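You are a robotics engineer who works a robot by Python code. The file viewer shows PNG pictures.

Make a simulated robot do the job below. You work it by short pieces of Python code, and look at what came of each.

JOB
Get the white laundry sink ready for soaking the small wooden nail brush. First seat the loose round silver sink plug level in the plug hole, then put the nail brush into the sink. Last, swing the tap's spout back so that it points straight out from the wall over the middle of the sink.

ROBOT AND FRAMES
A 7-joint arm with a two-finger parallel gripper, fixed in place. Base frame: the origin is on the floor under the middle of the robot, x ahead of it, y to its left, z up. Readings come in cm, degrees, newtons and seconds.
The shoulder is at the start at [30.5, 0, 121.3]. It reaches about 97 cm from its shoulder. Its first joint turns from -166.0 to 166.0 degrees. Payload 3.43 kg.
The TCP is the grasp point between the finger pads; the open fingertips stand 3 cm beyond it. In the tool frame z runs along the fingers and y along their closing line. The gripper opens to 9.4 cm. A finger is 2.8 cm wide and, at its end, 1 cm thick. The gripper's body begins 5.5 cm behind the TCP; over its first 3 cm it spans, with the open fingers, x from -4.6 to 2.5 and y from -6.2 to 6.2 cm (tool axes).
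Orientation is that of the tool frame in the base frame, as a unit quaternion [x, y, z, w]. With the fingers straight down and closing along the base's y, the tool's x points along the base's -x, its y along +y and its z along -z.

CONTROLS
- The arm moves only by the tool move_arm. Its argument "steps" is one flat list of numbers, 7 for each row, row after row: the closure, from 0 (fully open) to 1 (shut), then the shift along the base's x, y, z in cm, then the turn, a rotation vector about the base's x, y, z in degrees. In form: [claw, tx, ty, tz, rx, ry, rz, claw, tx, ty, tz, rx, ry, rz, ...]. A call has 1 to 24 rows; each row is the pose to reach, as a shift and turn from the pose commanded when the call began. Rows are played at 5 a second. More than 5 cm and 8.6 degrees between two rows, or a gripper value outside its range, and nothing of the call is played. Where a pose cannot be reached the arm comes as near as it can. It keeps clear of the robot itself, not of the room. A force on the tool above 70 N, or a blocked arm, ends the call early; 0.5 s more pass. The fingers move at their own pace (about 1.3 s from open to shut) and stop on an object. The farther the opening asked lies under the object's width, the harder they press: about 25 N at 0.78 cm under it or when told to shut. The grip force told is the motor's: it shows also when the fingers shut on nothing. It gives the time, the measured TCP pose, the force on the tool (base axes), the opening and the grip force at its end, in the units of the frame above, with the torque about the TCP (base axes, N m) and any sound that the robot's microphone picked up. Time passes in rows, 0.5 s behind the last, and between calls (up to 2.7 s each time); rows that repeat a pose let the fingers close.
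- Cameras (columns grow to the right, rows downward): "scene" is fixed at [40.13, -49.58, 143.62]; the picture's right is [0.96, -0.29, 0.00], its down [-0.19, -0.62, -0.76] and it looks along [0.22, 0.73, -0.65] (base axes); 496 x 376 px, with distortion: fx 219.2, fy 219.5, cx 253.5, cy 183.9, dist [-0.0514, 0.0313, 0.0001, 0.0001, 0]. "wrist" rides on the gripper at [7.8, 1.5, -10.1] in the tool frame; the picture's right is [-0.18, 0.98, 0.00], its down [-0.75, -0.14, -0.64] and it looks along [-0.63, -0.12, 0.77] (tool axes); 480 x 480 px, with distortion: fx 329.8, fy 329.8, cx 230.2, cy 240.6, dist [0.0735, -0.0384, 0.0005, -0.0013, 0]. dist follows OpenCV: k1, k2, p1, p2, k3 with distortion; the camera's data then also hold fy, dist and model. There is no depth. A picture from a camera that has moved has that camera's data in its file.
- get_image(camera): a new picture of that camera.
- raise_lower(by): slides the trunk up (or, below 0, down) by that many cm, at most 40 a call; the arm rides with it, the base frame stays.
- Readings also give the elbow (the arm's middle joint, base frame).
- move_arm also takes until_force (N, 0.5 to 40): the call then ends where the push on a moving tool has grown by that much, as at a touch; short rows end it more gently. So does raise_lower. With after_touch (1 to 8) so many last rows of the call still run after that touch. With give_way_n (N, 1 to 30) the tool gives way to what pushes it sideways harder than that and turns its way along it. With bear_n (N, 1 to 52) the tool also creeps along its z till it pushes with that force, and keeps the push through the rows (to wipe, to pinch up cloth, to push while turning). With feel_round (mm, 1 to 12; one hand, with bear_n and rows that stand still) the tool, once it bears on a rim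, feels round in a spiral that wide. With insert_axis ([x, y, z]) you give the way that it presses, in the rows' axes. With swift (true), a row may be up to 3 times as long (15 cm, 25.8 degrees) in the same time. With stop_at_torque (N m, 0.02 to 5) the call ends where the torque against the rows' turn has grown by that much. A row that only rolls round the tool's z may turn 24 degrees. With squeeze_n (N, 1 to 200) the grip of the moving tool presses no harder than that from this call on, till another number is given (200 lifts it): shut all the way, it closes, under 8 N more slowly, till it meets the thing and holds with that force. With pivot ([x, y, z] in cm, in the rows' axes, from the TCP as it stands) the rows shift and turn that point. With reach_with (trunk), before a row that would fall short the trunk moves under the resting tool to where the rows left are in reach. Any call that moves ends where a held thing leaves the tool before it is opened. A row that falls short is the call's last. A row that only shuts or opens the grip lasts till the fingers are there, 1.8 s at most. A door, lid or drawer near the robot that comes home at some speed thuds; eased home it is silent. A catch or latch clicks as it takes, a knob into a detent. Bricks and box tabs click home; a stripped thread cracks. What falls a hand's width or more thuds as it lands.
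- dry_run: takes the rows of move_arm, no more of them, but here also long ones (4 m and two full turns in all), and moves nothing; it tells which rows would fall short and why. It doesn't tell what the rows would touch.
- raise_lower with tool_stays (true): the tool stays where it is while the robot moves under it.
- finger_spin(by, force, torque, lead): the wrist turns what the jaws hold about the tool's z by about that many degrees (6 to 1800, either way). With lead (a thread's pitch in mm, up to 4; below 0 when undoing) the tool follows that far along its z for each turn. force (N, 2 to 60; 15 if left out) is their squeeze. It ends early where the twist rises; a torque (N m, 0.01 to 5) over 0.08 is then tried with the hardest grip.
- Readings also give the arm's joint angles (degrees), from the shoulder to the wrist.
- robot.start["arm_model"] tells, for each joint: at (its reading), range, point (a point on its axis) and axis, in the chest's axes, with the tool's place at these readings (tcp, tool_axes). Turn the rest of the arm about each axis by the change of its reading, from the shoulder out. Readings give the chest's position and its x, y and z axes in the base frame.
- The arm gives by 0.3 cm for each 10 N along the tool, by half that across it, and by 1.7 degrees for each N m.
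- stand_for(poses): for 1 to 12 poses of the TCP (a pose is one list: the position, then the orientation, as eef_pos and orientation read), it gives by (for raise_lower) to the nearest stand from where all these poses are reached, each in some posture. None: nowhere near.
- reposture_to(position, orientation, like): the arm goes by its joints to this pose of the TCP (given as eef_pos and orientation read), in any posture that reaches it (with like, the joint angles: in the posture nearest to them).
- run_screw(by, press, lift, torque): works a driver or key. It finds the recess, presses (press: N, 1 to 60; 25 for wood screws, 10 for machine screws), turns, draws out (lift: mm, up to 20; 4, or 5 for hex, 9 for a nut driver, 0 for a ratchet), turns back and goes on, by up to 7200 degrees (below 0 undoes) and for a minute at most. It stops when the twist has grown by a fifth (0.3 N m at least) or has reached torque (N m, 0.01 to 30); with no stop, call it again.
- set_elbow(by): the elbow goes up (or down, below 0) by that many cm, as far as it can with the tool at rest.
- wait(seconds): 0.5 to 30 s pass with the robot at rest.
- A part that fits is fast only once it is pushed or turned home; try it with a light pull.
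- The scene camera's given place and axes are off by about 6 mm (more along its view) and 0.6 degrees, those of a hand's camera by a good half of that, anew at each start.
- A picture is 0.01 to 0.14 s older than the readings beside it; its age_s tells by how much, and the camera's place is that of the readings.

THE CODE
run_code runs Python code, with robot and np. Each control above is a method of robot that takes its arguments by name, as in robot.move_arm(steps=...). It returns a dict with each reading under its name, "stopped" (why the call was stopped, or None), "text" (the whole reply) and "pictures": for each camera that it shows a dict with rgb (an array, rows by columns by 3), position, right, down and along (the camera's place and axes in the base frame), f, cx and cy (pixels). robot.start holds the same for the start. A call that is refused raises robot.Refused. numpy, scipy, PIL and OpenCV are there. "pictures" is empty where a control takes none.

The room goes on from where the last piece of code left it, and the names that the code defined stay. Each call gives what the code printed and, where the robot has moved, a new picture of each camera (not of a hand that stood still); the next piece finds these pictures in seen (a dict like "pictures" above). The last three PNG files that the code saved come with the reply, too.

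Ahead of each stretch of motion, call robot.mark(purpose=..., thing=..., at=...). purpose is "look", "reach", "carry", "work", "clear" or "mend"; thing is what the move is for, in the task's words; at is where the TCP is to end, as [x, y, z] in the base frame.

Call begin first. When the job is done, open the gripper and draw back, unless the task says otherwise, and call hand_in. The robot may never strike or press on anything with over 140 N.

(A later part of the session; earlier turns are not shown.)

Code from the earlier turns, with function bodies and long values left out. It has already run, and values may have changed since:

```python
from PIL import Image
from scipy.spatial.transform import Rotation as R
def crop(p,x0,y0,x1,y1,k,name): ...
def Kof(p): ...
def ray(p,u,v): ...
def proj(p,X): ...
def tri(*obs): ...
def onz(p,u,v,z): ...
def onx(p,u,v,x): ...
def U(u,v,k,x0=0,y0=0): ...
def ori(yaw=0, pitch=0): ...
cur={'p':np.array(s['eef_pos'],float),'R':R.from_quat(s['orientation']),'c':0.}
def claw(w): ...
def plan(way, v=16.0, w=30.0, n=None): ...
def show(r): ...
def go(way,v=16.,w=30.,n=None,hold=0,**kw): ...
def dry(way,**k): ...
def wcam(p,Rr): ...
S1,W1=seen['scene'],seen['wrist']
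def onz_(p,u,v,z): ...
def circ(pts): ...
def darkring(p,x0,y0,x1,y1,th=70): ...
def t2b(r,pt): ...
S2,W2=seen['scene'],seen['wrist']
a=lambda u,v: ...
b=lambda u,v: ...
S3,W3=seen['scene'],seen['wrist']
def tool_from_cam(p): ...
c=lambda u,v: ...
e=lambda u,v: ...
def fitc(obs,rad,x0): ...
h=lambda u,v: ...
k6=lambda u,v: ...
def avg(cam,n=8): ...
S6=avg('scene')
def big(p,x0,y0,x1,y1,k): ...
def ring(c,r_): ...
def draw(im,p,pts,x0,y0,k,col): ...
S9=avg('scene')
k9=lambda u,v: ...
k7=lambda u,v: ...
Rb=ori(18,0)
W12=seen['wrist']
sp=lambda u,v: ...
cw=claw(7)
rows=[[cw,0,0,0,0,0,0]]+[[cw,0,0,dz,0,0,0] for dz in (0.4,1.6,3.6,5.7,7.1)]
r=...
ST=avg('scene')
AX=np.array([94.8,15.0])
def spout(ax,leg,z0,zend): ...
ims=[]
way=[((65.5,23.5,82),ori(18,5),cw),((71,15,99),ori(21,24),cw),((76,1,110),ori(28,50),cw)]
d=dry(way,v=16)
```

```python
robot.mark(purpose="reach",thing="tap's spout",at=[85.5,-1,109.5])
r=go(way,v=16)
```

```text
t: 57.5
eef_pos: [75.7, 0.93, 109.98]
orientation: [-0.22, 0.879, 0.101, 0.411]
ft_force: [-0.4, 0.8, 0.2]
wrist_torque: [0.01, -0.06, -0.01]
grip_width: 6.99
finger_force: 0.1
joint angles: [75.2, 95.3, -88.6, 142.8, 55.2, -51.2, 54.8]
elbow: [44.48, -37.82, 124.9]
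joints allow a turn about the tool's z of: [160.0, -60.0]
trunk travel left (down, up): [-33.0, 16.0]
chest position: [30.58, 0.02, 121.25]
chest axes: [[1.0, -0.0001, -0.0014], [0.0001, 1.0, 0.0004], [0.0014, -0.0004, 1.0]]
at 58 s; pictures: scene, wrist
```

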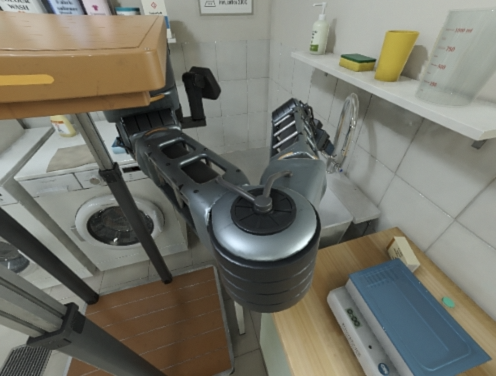

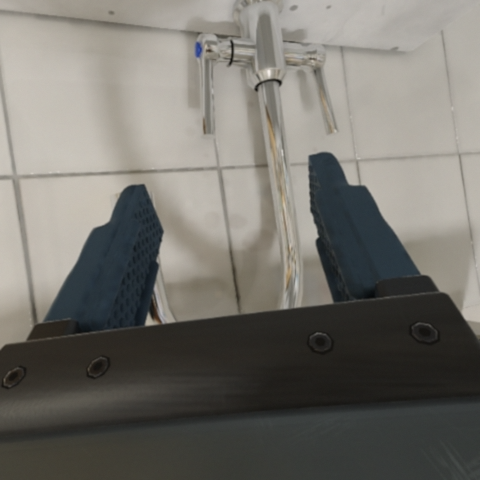

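```python
W13=avg('wrist',3);S13=seen['scene']
print('riser foot',tri((W13,268.5,84),sp(335,690)),'blue',tri((W13,198,50),sp(412,855)))
im=big(W13,90,130,330,335,4)
for x,z0,col in((84,110.5,(255,0,0)),(86,111.6,(0,255,0)),(88,112.7,(0,0,255))):
    L=onx(*sp(448,695),x);draw(im,W13,spout(AX,L[:2],z0,L[2]),90,130,4,col)
Image.fromarray(im).save('a.png')
crop(W13,180,0,350,150,6,'b.png')
```

```text
riser foot (array([95.35, 15.73, 93.79]), [0.22, 0.22]) blue (array([94.91,  8.  , 90.85]), [0.33, 0.33])
at 58 s; pictures: a.png, b.png
```

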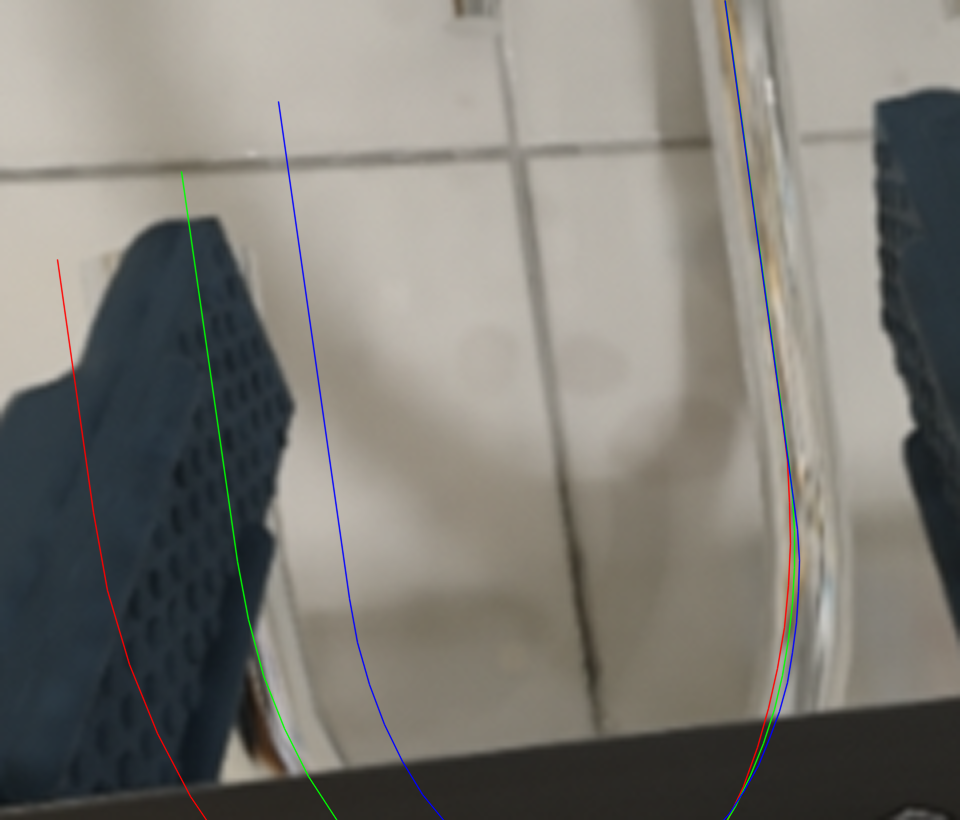

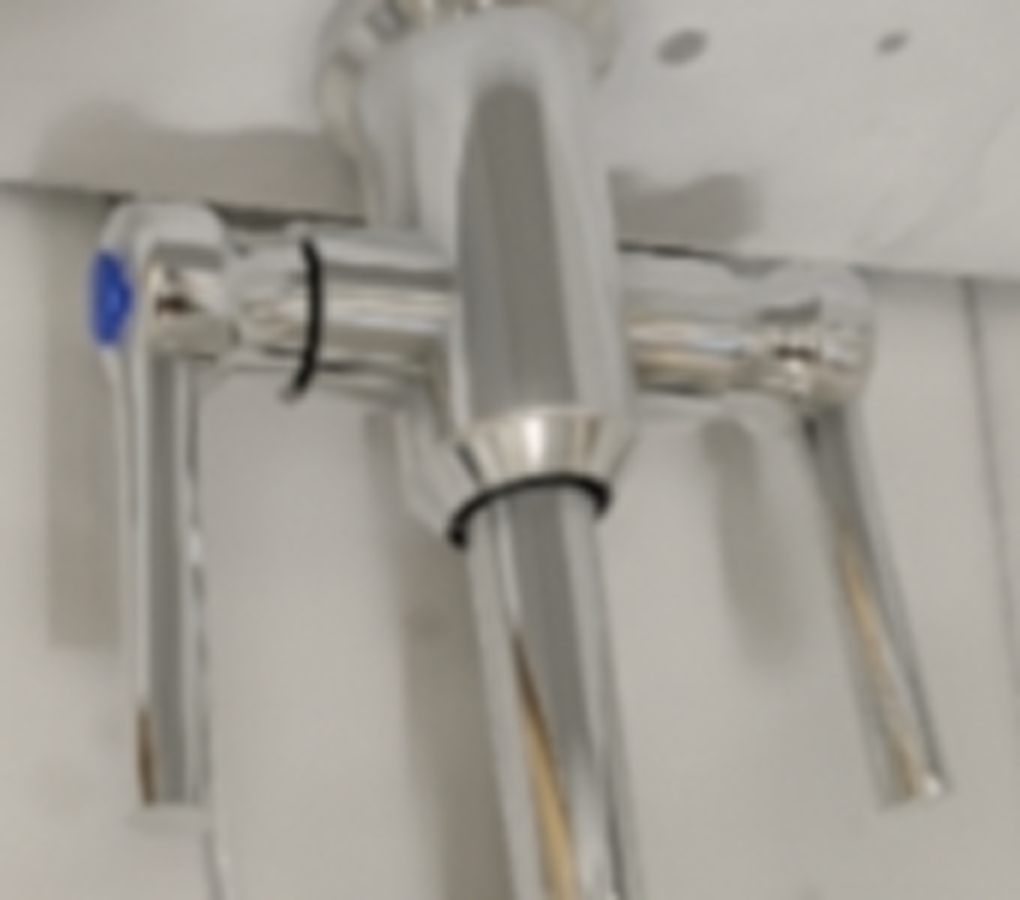

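```python
print(tri((W13,*U(165,252,4,90,130)),sp(448,695)))
LEG=np.array([85.6,-1.2,109.3]);Rs=ori(50,50);zs=Rs.apply([0,0,1]);hd=np.array([np.cos(np.radians(50)),np.sin(np.radians(50)),0])
Gs=LEG-0.8*zs
way=[((77.2,-4,110),ori(40,50),cw),(Gs-6.5*hd,Rs,cw)]
d=dry(way,v=8,w=20)
if 'every row is in reach' in d['text']:
    robot.mark(purpose="reach",thing="tap's spout",at=[float(x) for x in Gs])
    r=go(way,v=8,w=20)
```

```text
(array([ 85.11,  -1.52, 106.27]), [0.41, 0.41])
9 1.5470537781324116 3.4121913081191693
every row is in reach
t: 59.8
eef_pos: [80.85, -6.62, 109.73]
orientation: [-0.382, 0.821, 0.178, 0.385]
ft_force: [0.5, 0.8, -0.1]
wrist_torque: [-0.01, -0.01, 0.0]
grip_width: 6.99
finger_force: 0.1
joint angles: [80.4, 96.6, -92.2, 121.4, 106.7, -35.4, -16.0]
elbow: [41.03, -38.43, 126.2]
joints allow a turn about the tool's z of: [80.0, -160.0]
trunk travel left (down, up): [-33.0, 16.0]
chest position: [30.59, -0.15, 121.54]
chest axes: [[1.0, 0.0, -0.0014], [0.0, 1.0, 0.0006], [0.0014, -0.0006, 1.0]]
at 60 s; pictures: scene, wrist
```

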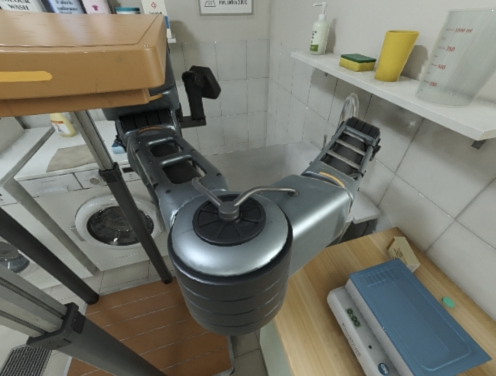

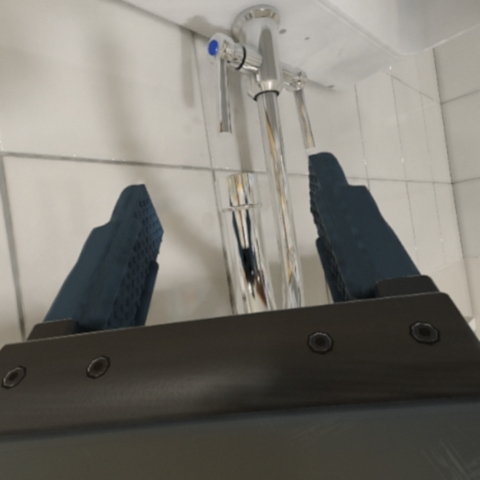

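```python
W14=avg('wrist',3)
crop(W14,190,0,330,150,6,'a.png')
crop(W14,190,160,330,320,6,'b.png')
```

```text
at 60 s; pictures: a.png, b.png
```

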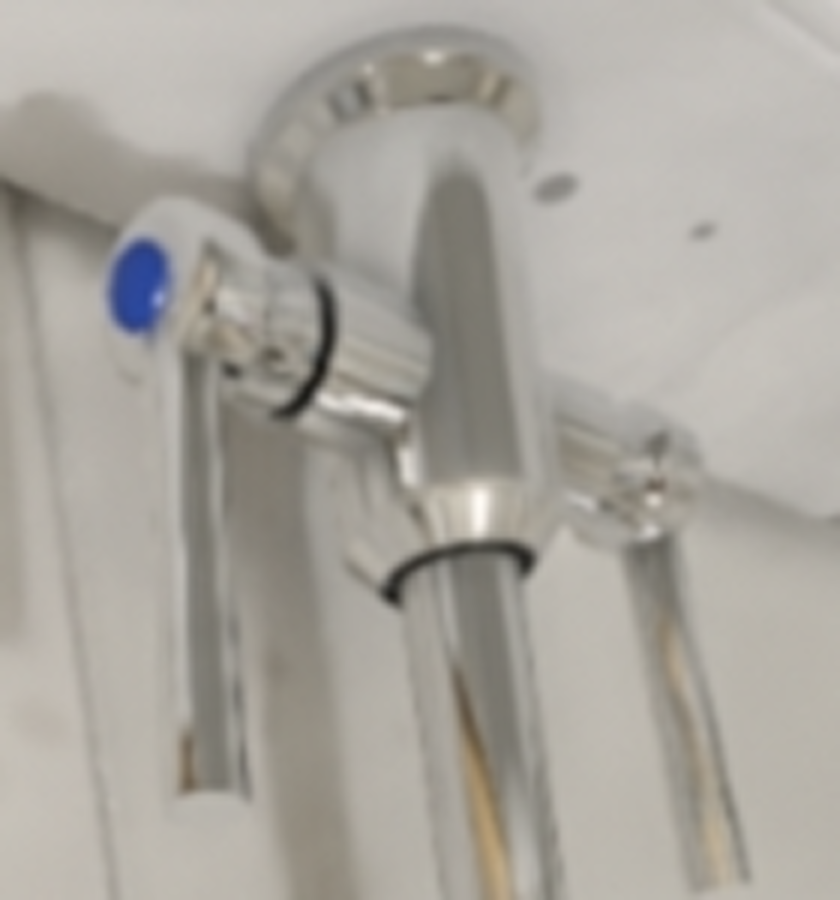

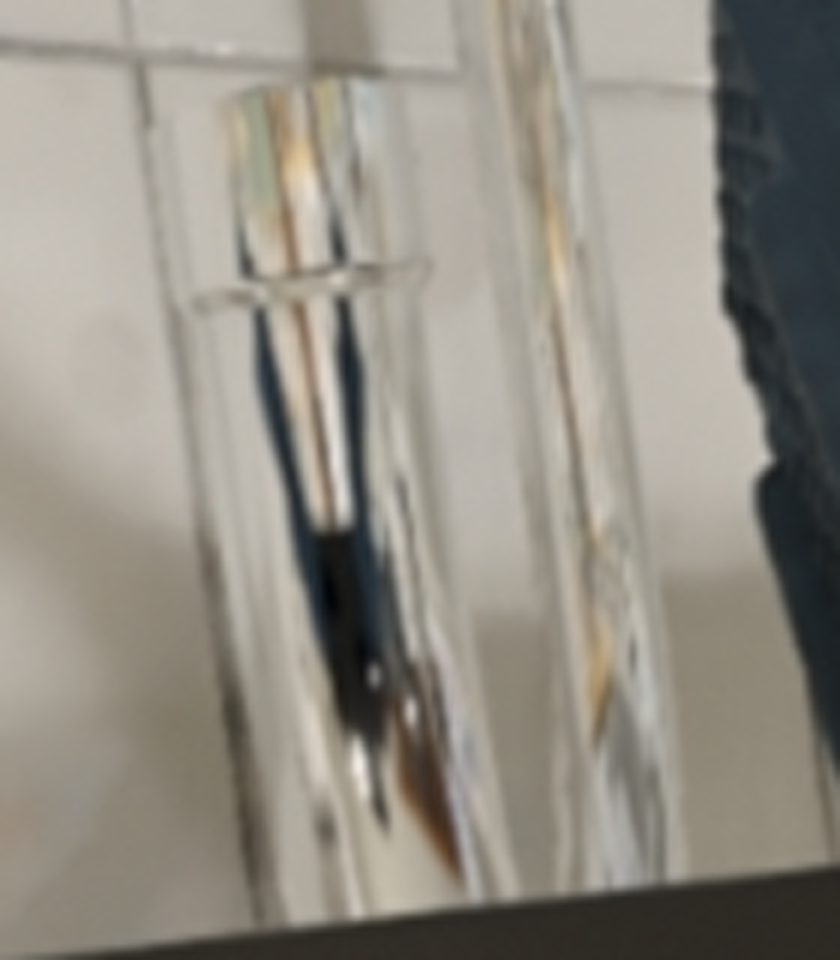

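```python
for bu,bv in((0,0),(2,2),(4,3.8)):
    f13=lambda u,v,k,x0,y0:(W13,U(u,v,k,x0,y0)[0]-bu,U(u,v,k,x0,y0)[1]-bv)
    f14=lambda u,v,k,x0,y0:(W14,U(u,v,k,x0,y0)[0]-bu,U(u,v,k,x0,y0)[1]-bv)
    print('outlet',tri(f13(165,252,4,90,130),f14(283,100,6,190,160)),'ring',tri(f13(530,522,6,180,0),f14(458,585,6,190,0)),'blue',tri(f13(108,298,6,180,0),f14(138,286,6,190,0)))
    A2=a(262,825);B2=b(150,685)
    print('spot',tri(f13(892,42,6,180,0),f14(703,232,6,190,0),(W2,A2[1]-bu,A2[2]-bv),(W1,B2[1]-bu,B2[2]-bv)),tri(f13(892,42,6,180,0),f14(703,232,6,190,0)))
print(tool_from_cam(W14)[0],cur['p'])
def arc(G,ax,yaw0,ang,n,c,p0,Rc):
    t=np.arange(1,n+1)/n;u=(1-np.cos(np.pi*t))/2;rows=[]
    for q in u:
        Z=R.from_euler('z',ang*q,degrees=True);A=np.array([*ax,G[2]])
        rows.append([c,*(A+Z.apply(G-A)-p0),*(Z*ori(yaw0,50)*Rc.inv()).as_rotvec(degrees=True)])
    return np.array(rows)
rows=np.vstack([[cw,*(Gs-cur['p']),0,0,0],arc(Gs,AX,50,-62,20,cw,cur['p'],cur['R'])])
print(robot.dry_run(steps=[float(x) for x in rows.ravel()])['text'])
```

```text
outlet (array([ 85.18,  -1.29, 106.55]), [0.06, 0.06]) ring (array([95.16, 15.6 , 94.35]), [0.01, 0.01]) blue (array([95.13,  8.14, 90.96]), [0.02, 0.02])
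spot (array([93.27, 23.14, 86.4 ]), [0.18, 0.12, 0.02, 0.09]) (array([93.81, 23.88, 85.84]), [0.0, 0.0])
outlet (array([ 85.23,  -1.38, 106.42]), [0.05, 0.05]) ring (array([95.31, 15.48, 94.08]), [0.0, 0.0]) blue (array([95.21,  7.99, 90.75]), [0.01, 0.01])
spot (array([93.3 , 22.94, 86.11]), [0.18, 0.19, 0.03, 0.08]) (array([94.02, 23.82, 85.48]), [0.01, 0.01])
outlet (array([ 85.28,  -1.48, 106.3 ]), [0.04, 0.04]) ring (array([95.46, 15.35, 93.82]), [0.01, 0.01]) blue (array([95.3 ,  7.84, 90.55]), [0.01, 0.01])
spot (array([93.33, 22.74, 85.85]), [0.19, 0.27, 0.09, 0.15]) (array([94.22, 23.76, 85.14]), [0.02, 0.02])
[ 81.02  -6.66 110.01] [ 81.03  -6.65 109.81]
every row is in reach
at 60 s; pictures: scene, wrist
```

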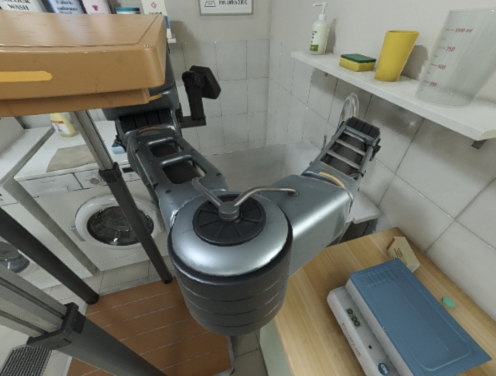

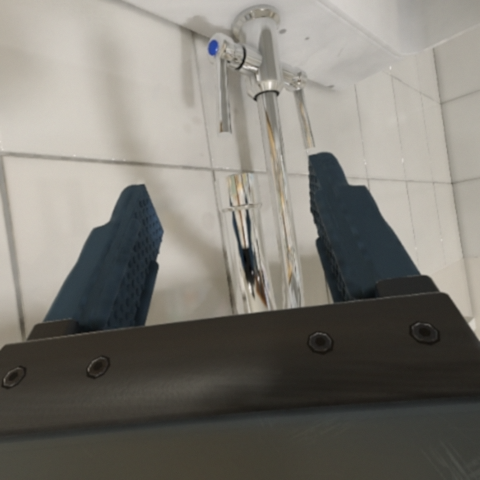

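```python
AX=np.array([95.0,15.0]);LEG=np.array([85.25,-1.5,110.0]);Gs=LEG-0.8*zs
rows=np.vstack([[cw,*(Gs-cur['p']),0,0,0],arc(Gs,AX,50,-61,20,cw,cur['p'],cur['R'])])
t=robot.dry_run(steps=[float(x) for x in rows.ravel()])['text'];print(t)
if 'every row is in reach' in t:
    robot.mark(purpose="reach",thing="tap's spout",at=[float(x) for x in Gs])
    r=go([(Gs,Rs,claw(5))],v=6,until_force=5)
    if not r['stopped']:
        r=robot.move_arm(steps=[1.,0,0,0,0,0,0],squeeze_n=9);cur['c']=1.;print(r['text'])
```

```text
every row is in reach
t: 63.2
eef_pos: [84.63, -1.92, 110.7]
orientation: [-0.383, 0.821, 0.18, 0.384]
ft_force: [0.7, -0.6, 0.3]
wrist_torque: [0.01, 0.02, -0.03]
grip_width: 5.02
finger_force: 0.1
joint angles: [71.6, 99.5, -93.1, 117.7, 103.5, -33.0, -8.4]
elbow: [47.19, -36.37, 128.04]
joints allow a turn about the tool's z of: [120.0, -160.0]
trunk travel left (down, up): [-33.0, 16.0]
chest position: [30.58, 0.08, 121.43]
chest axes: [[1.0, 0.0, -0.0015], [0.0, 1.0, 0.0005], [0.0015, -0.0005, 1.0]]
t: 65.8
eef_pos: [84.59, -1.91, 110.73]
orientation: [-0.384, 0.82, 0.181, 0.383]
ft_force: [-1.1, 0.6, -1.0]
mean force: [-0.23, 0.06, -0.02]
wrist_torque: [-0.02, -0.02, 0.02]
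grip_width: 2.75
finger_force: 7.5
joint angles: [71.6, 100.0, -93.4, 117.8, 104.2, -32.4, -8.8]
elbow: [47.06, -36.55, 128.34]
joints allow a turn about the tool's z of: [120.0, -160.0]
trunk travel left (down, up): [-33.0, 16.0]
chest position: [30.58, 0.09, 121.43]
chest axes: [[1.0, 0.0, -0.0015], [0.0, 1.0, 0.0004], [0.0015, -0.0004, 1.0]]
at 66 s; pictures: scene, wrist
```

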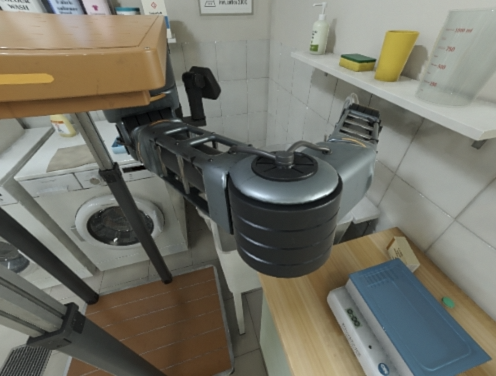

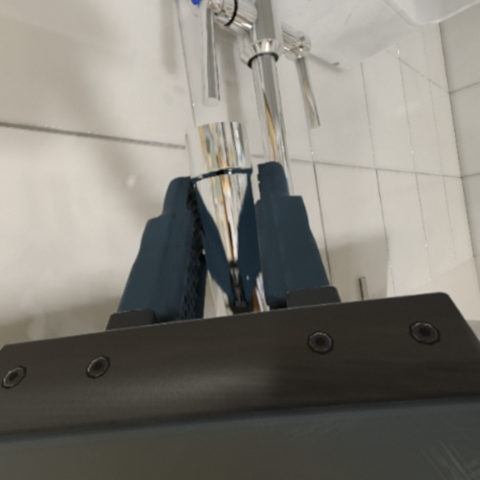

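```python
ang=-np.degrees(np.arctan2(AX[1]-LEG[1],AX[0]-LEG[0]));print(ang)
rows=arc(Gs,AX,50,ang,24,1.,cur['p'],cur['R'])
end=cur['p']+rows[-1,1:4]
robot.mark(purpose="work",thing="tap's spout",at=[float(x) for x in end])
r=robot.move_arm(steps=[float(x) for x in rows.ravel()]);print(r['text'])
if not r['stopped']: cur.update(p=end,R=ori(50+ang,50))
```

```text
-59.42077312751099
t: 70.9
eef_pos: [74.97, 15.29, 110.73]
orientation: [0.073, 0.903, -0.033, 0.422]
ft_force: [-2.2, -1.2, 1.4]
wrist_torque: [0.02, -0.01, -0.02]
grip_width: 2.75
finger_force: 7.5
joint angles: [31.0, 103.3, -92.2, 139.5, 52.5, -102.2, 116.6]
elbow: [66.25, -16.71, 130.52]
joints allow a turn about the tool's z of: [60.0, -60.0]
trunk travel left (down, up): [-33.0, 16.0]
chest position: [30.58, 0.04, 121.28]
chest axes: [[1.0, 0.0, -0.0015], [0.0, 1.0, -0.0001], [0.0015, 0.0001, 1.0]]
at 71 s; pictures: scene, wrist
```

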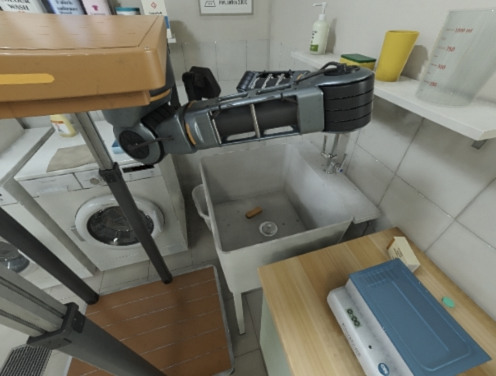

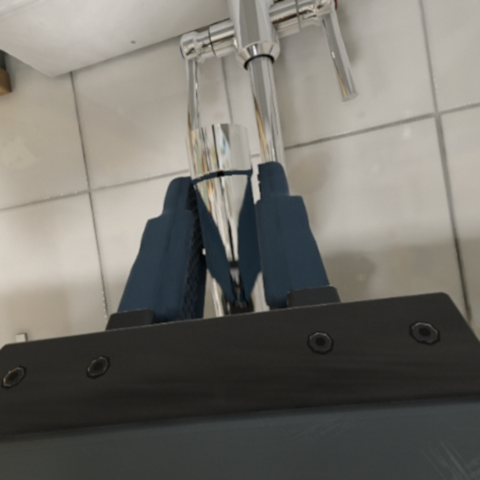

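```python
W15=seen['wrist']
print('ring',tri((W15,259.5,63),(W13,*U(530,522,6,180,0)),(W14,*U(458,585,6,190,0))),onx(W15,259.5,63,94.8))
print('outlet',onx(W15,218.5,130,75.7),onx(W15,222.5,176,75.7))
# wall direction from the level tile joint
for z in (102,103,104):
    A=onz_(W13,0,177,z);B=onz_(W13,455,153,z);C=onz_(W15,0,210,z);D=onz_(W15,478,104,z);print(z,A,B,C,D)
print('ledge back edge',onz(W15,53,76,86),onz(W15,178,35,86),onz(W2,345,201,86))
rows=plan([(cur['p']+[-1,0.15,-2.5],ori(50+ang,50),claw(7)),(cur['p']+[-4,0.7,-7],ori(50+ang,43),claw(8)),(cur['p']+[-9,1.5,-9],ori(50+ang,22),0),((62,22,103),ori(50+ang,0),0)])
print(robot.dry_run(steps=[float(x) for x in rows.ravel()])['text'])
```

```text
ring (array([94.67, 15.14, 94.58]), [0.12, 0.15, 0.12]) [94.8  15.06 94.41]
outlet [ 75.7   15.28 106.43] [ 75.7   15.16 108.31]
102 [ 98.58 -10.67 102.  ] [ 98.03  47.45 102.  ] [ 98.92 -23.62 102.  ] [ 98.12  33.24 102.  ]
103 [ 94.51  -9.83 103.  ] [ 94.03  41.52 103.  ] [ 94.92 -18.95 103.  ] [ 94.21  31.66 103.  ]
104 [ 90.45  -8.99 104.  ] [ 90.03  35.59 104.  ] [ 90.92 -14.28 104.  ] [ 90.3   30.08 104.  ]
ledge back edge [ 99.71 -12.53  86.  ] [99.77  5.49 86.  ] [100.17  31.02  86.  ]
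every row is in reach
at 71 s; pictures: scene, wrist
```

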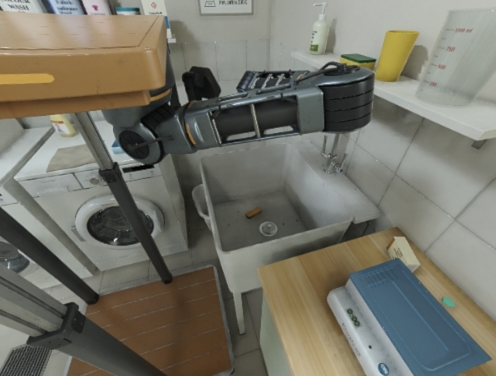

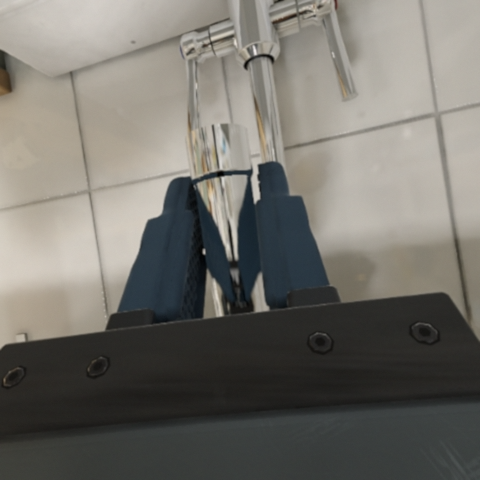

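```python
yw=50+ang
cur['c']=claw(6.5)
way=[((71,15.9,109.3),ori(yw,43),0),((62.5,17.5,105),ori(yw,18),0)]
d=dry(way,v=10,w=22)
if 'every row is in reach' in d['text']:
    robot.mark(purpose="clear",thing="tap's spout",at=[62.5,17.5,105])
    r=robot.move_arm(steps=[cur['c'],0,0,0,0,0,0]);print(r['grip_width'])
    r=go(way,v=10,w=22)
```

```text
12 1.6903461915301523 4.156632414651753
every row is in reach
6.48
t: 75.4
eef_pos: [62.32, 17.61, 105.04]
orientation: [0.08, 0.984, -0.012, 0.159]
ft_force: [0.3, -0.3, -0.1]
wrist_torque: [-0.02, -0.02, 0.01]
grip_width: 9.38
finger_force: 0.1
joint angles: [27.8, 96.4, -86.5, 143.5, 81.4, -97.5, 124.5]
elbow: [67.78, -15.26, 126.07]
joints allow a turn about the tool's z of: [50.0, -290.0]
trunk travel left (down, up): [-33.0, 16.0]
chest position: [30.69, -0.05, 121.32]
chest axes: [[1.0, 0.0, -0.0015], [0.0, 1.0, -0.0002], [0.0015, 0.0002, 1.0]]
at 75 s; pictures: scene, wrist
```

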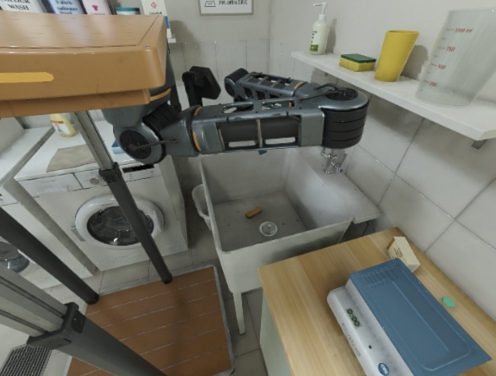

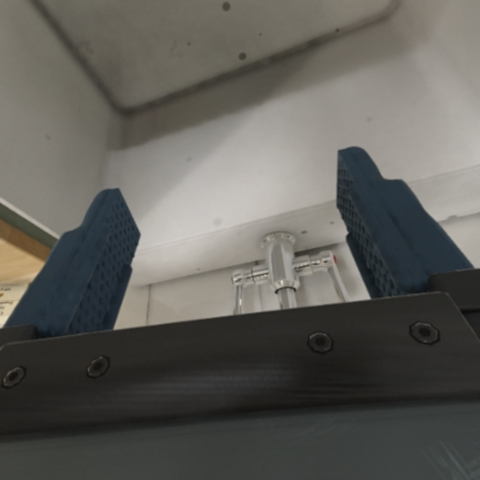

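```python
SE=avg('scene')
im=big(SE,230,60,390,250,6);im2=im.copy()
draw(im2,SE,spout([94.8,15],[75.7,15.2],111.3,106.4),230,60,6,(255,0,0))
Image.fromarray(np.hstack([im,im2])).save('a.png')
Image.fromarray(np.vstack([big(S9,240,200,288,241,12),big(SE,240,200,288,241,12)])).save('b.png')
```

```text
at 75 s; pictures: a.png, b.png
```

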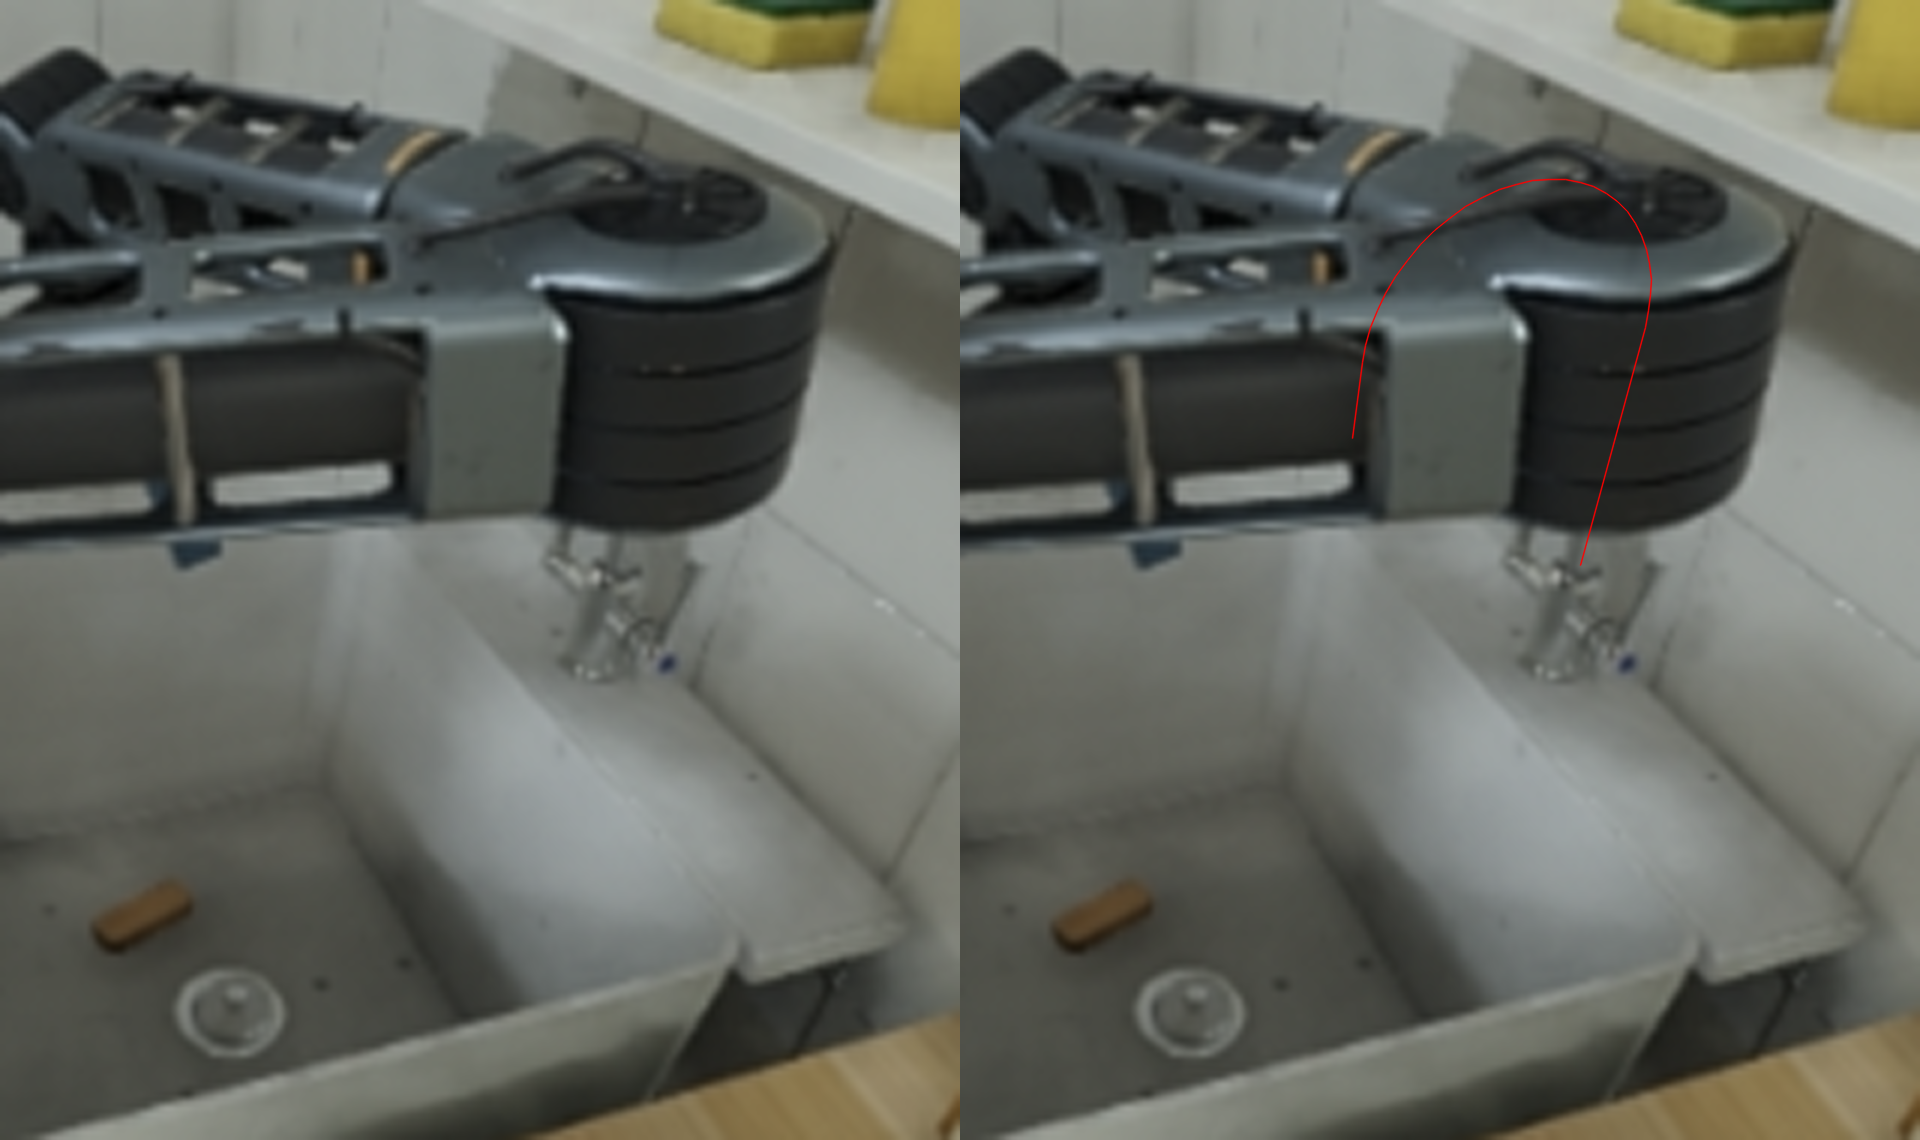

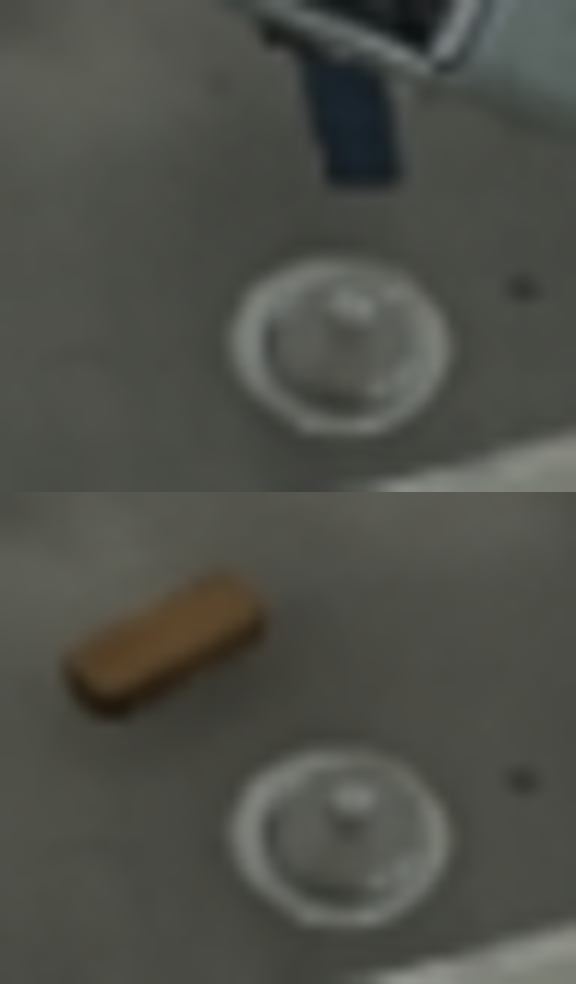

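Request:
hand_in()

```text
Handed in.
```

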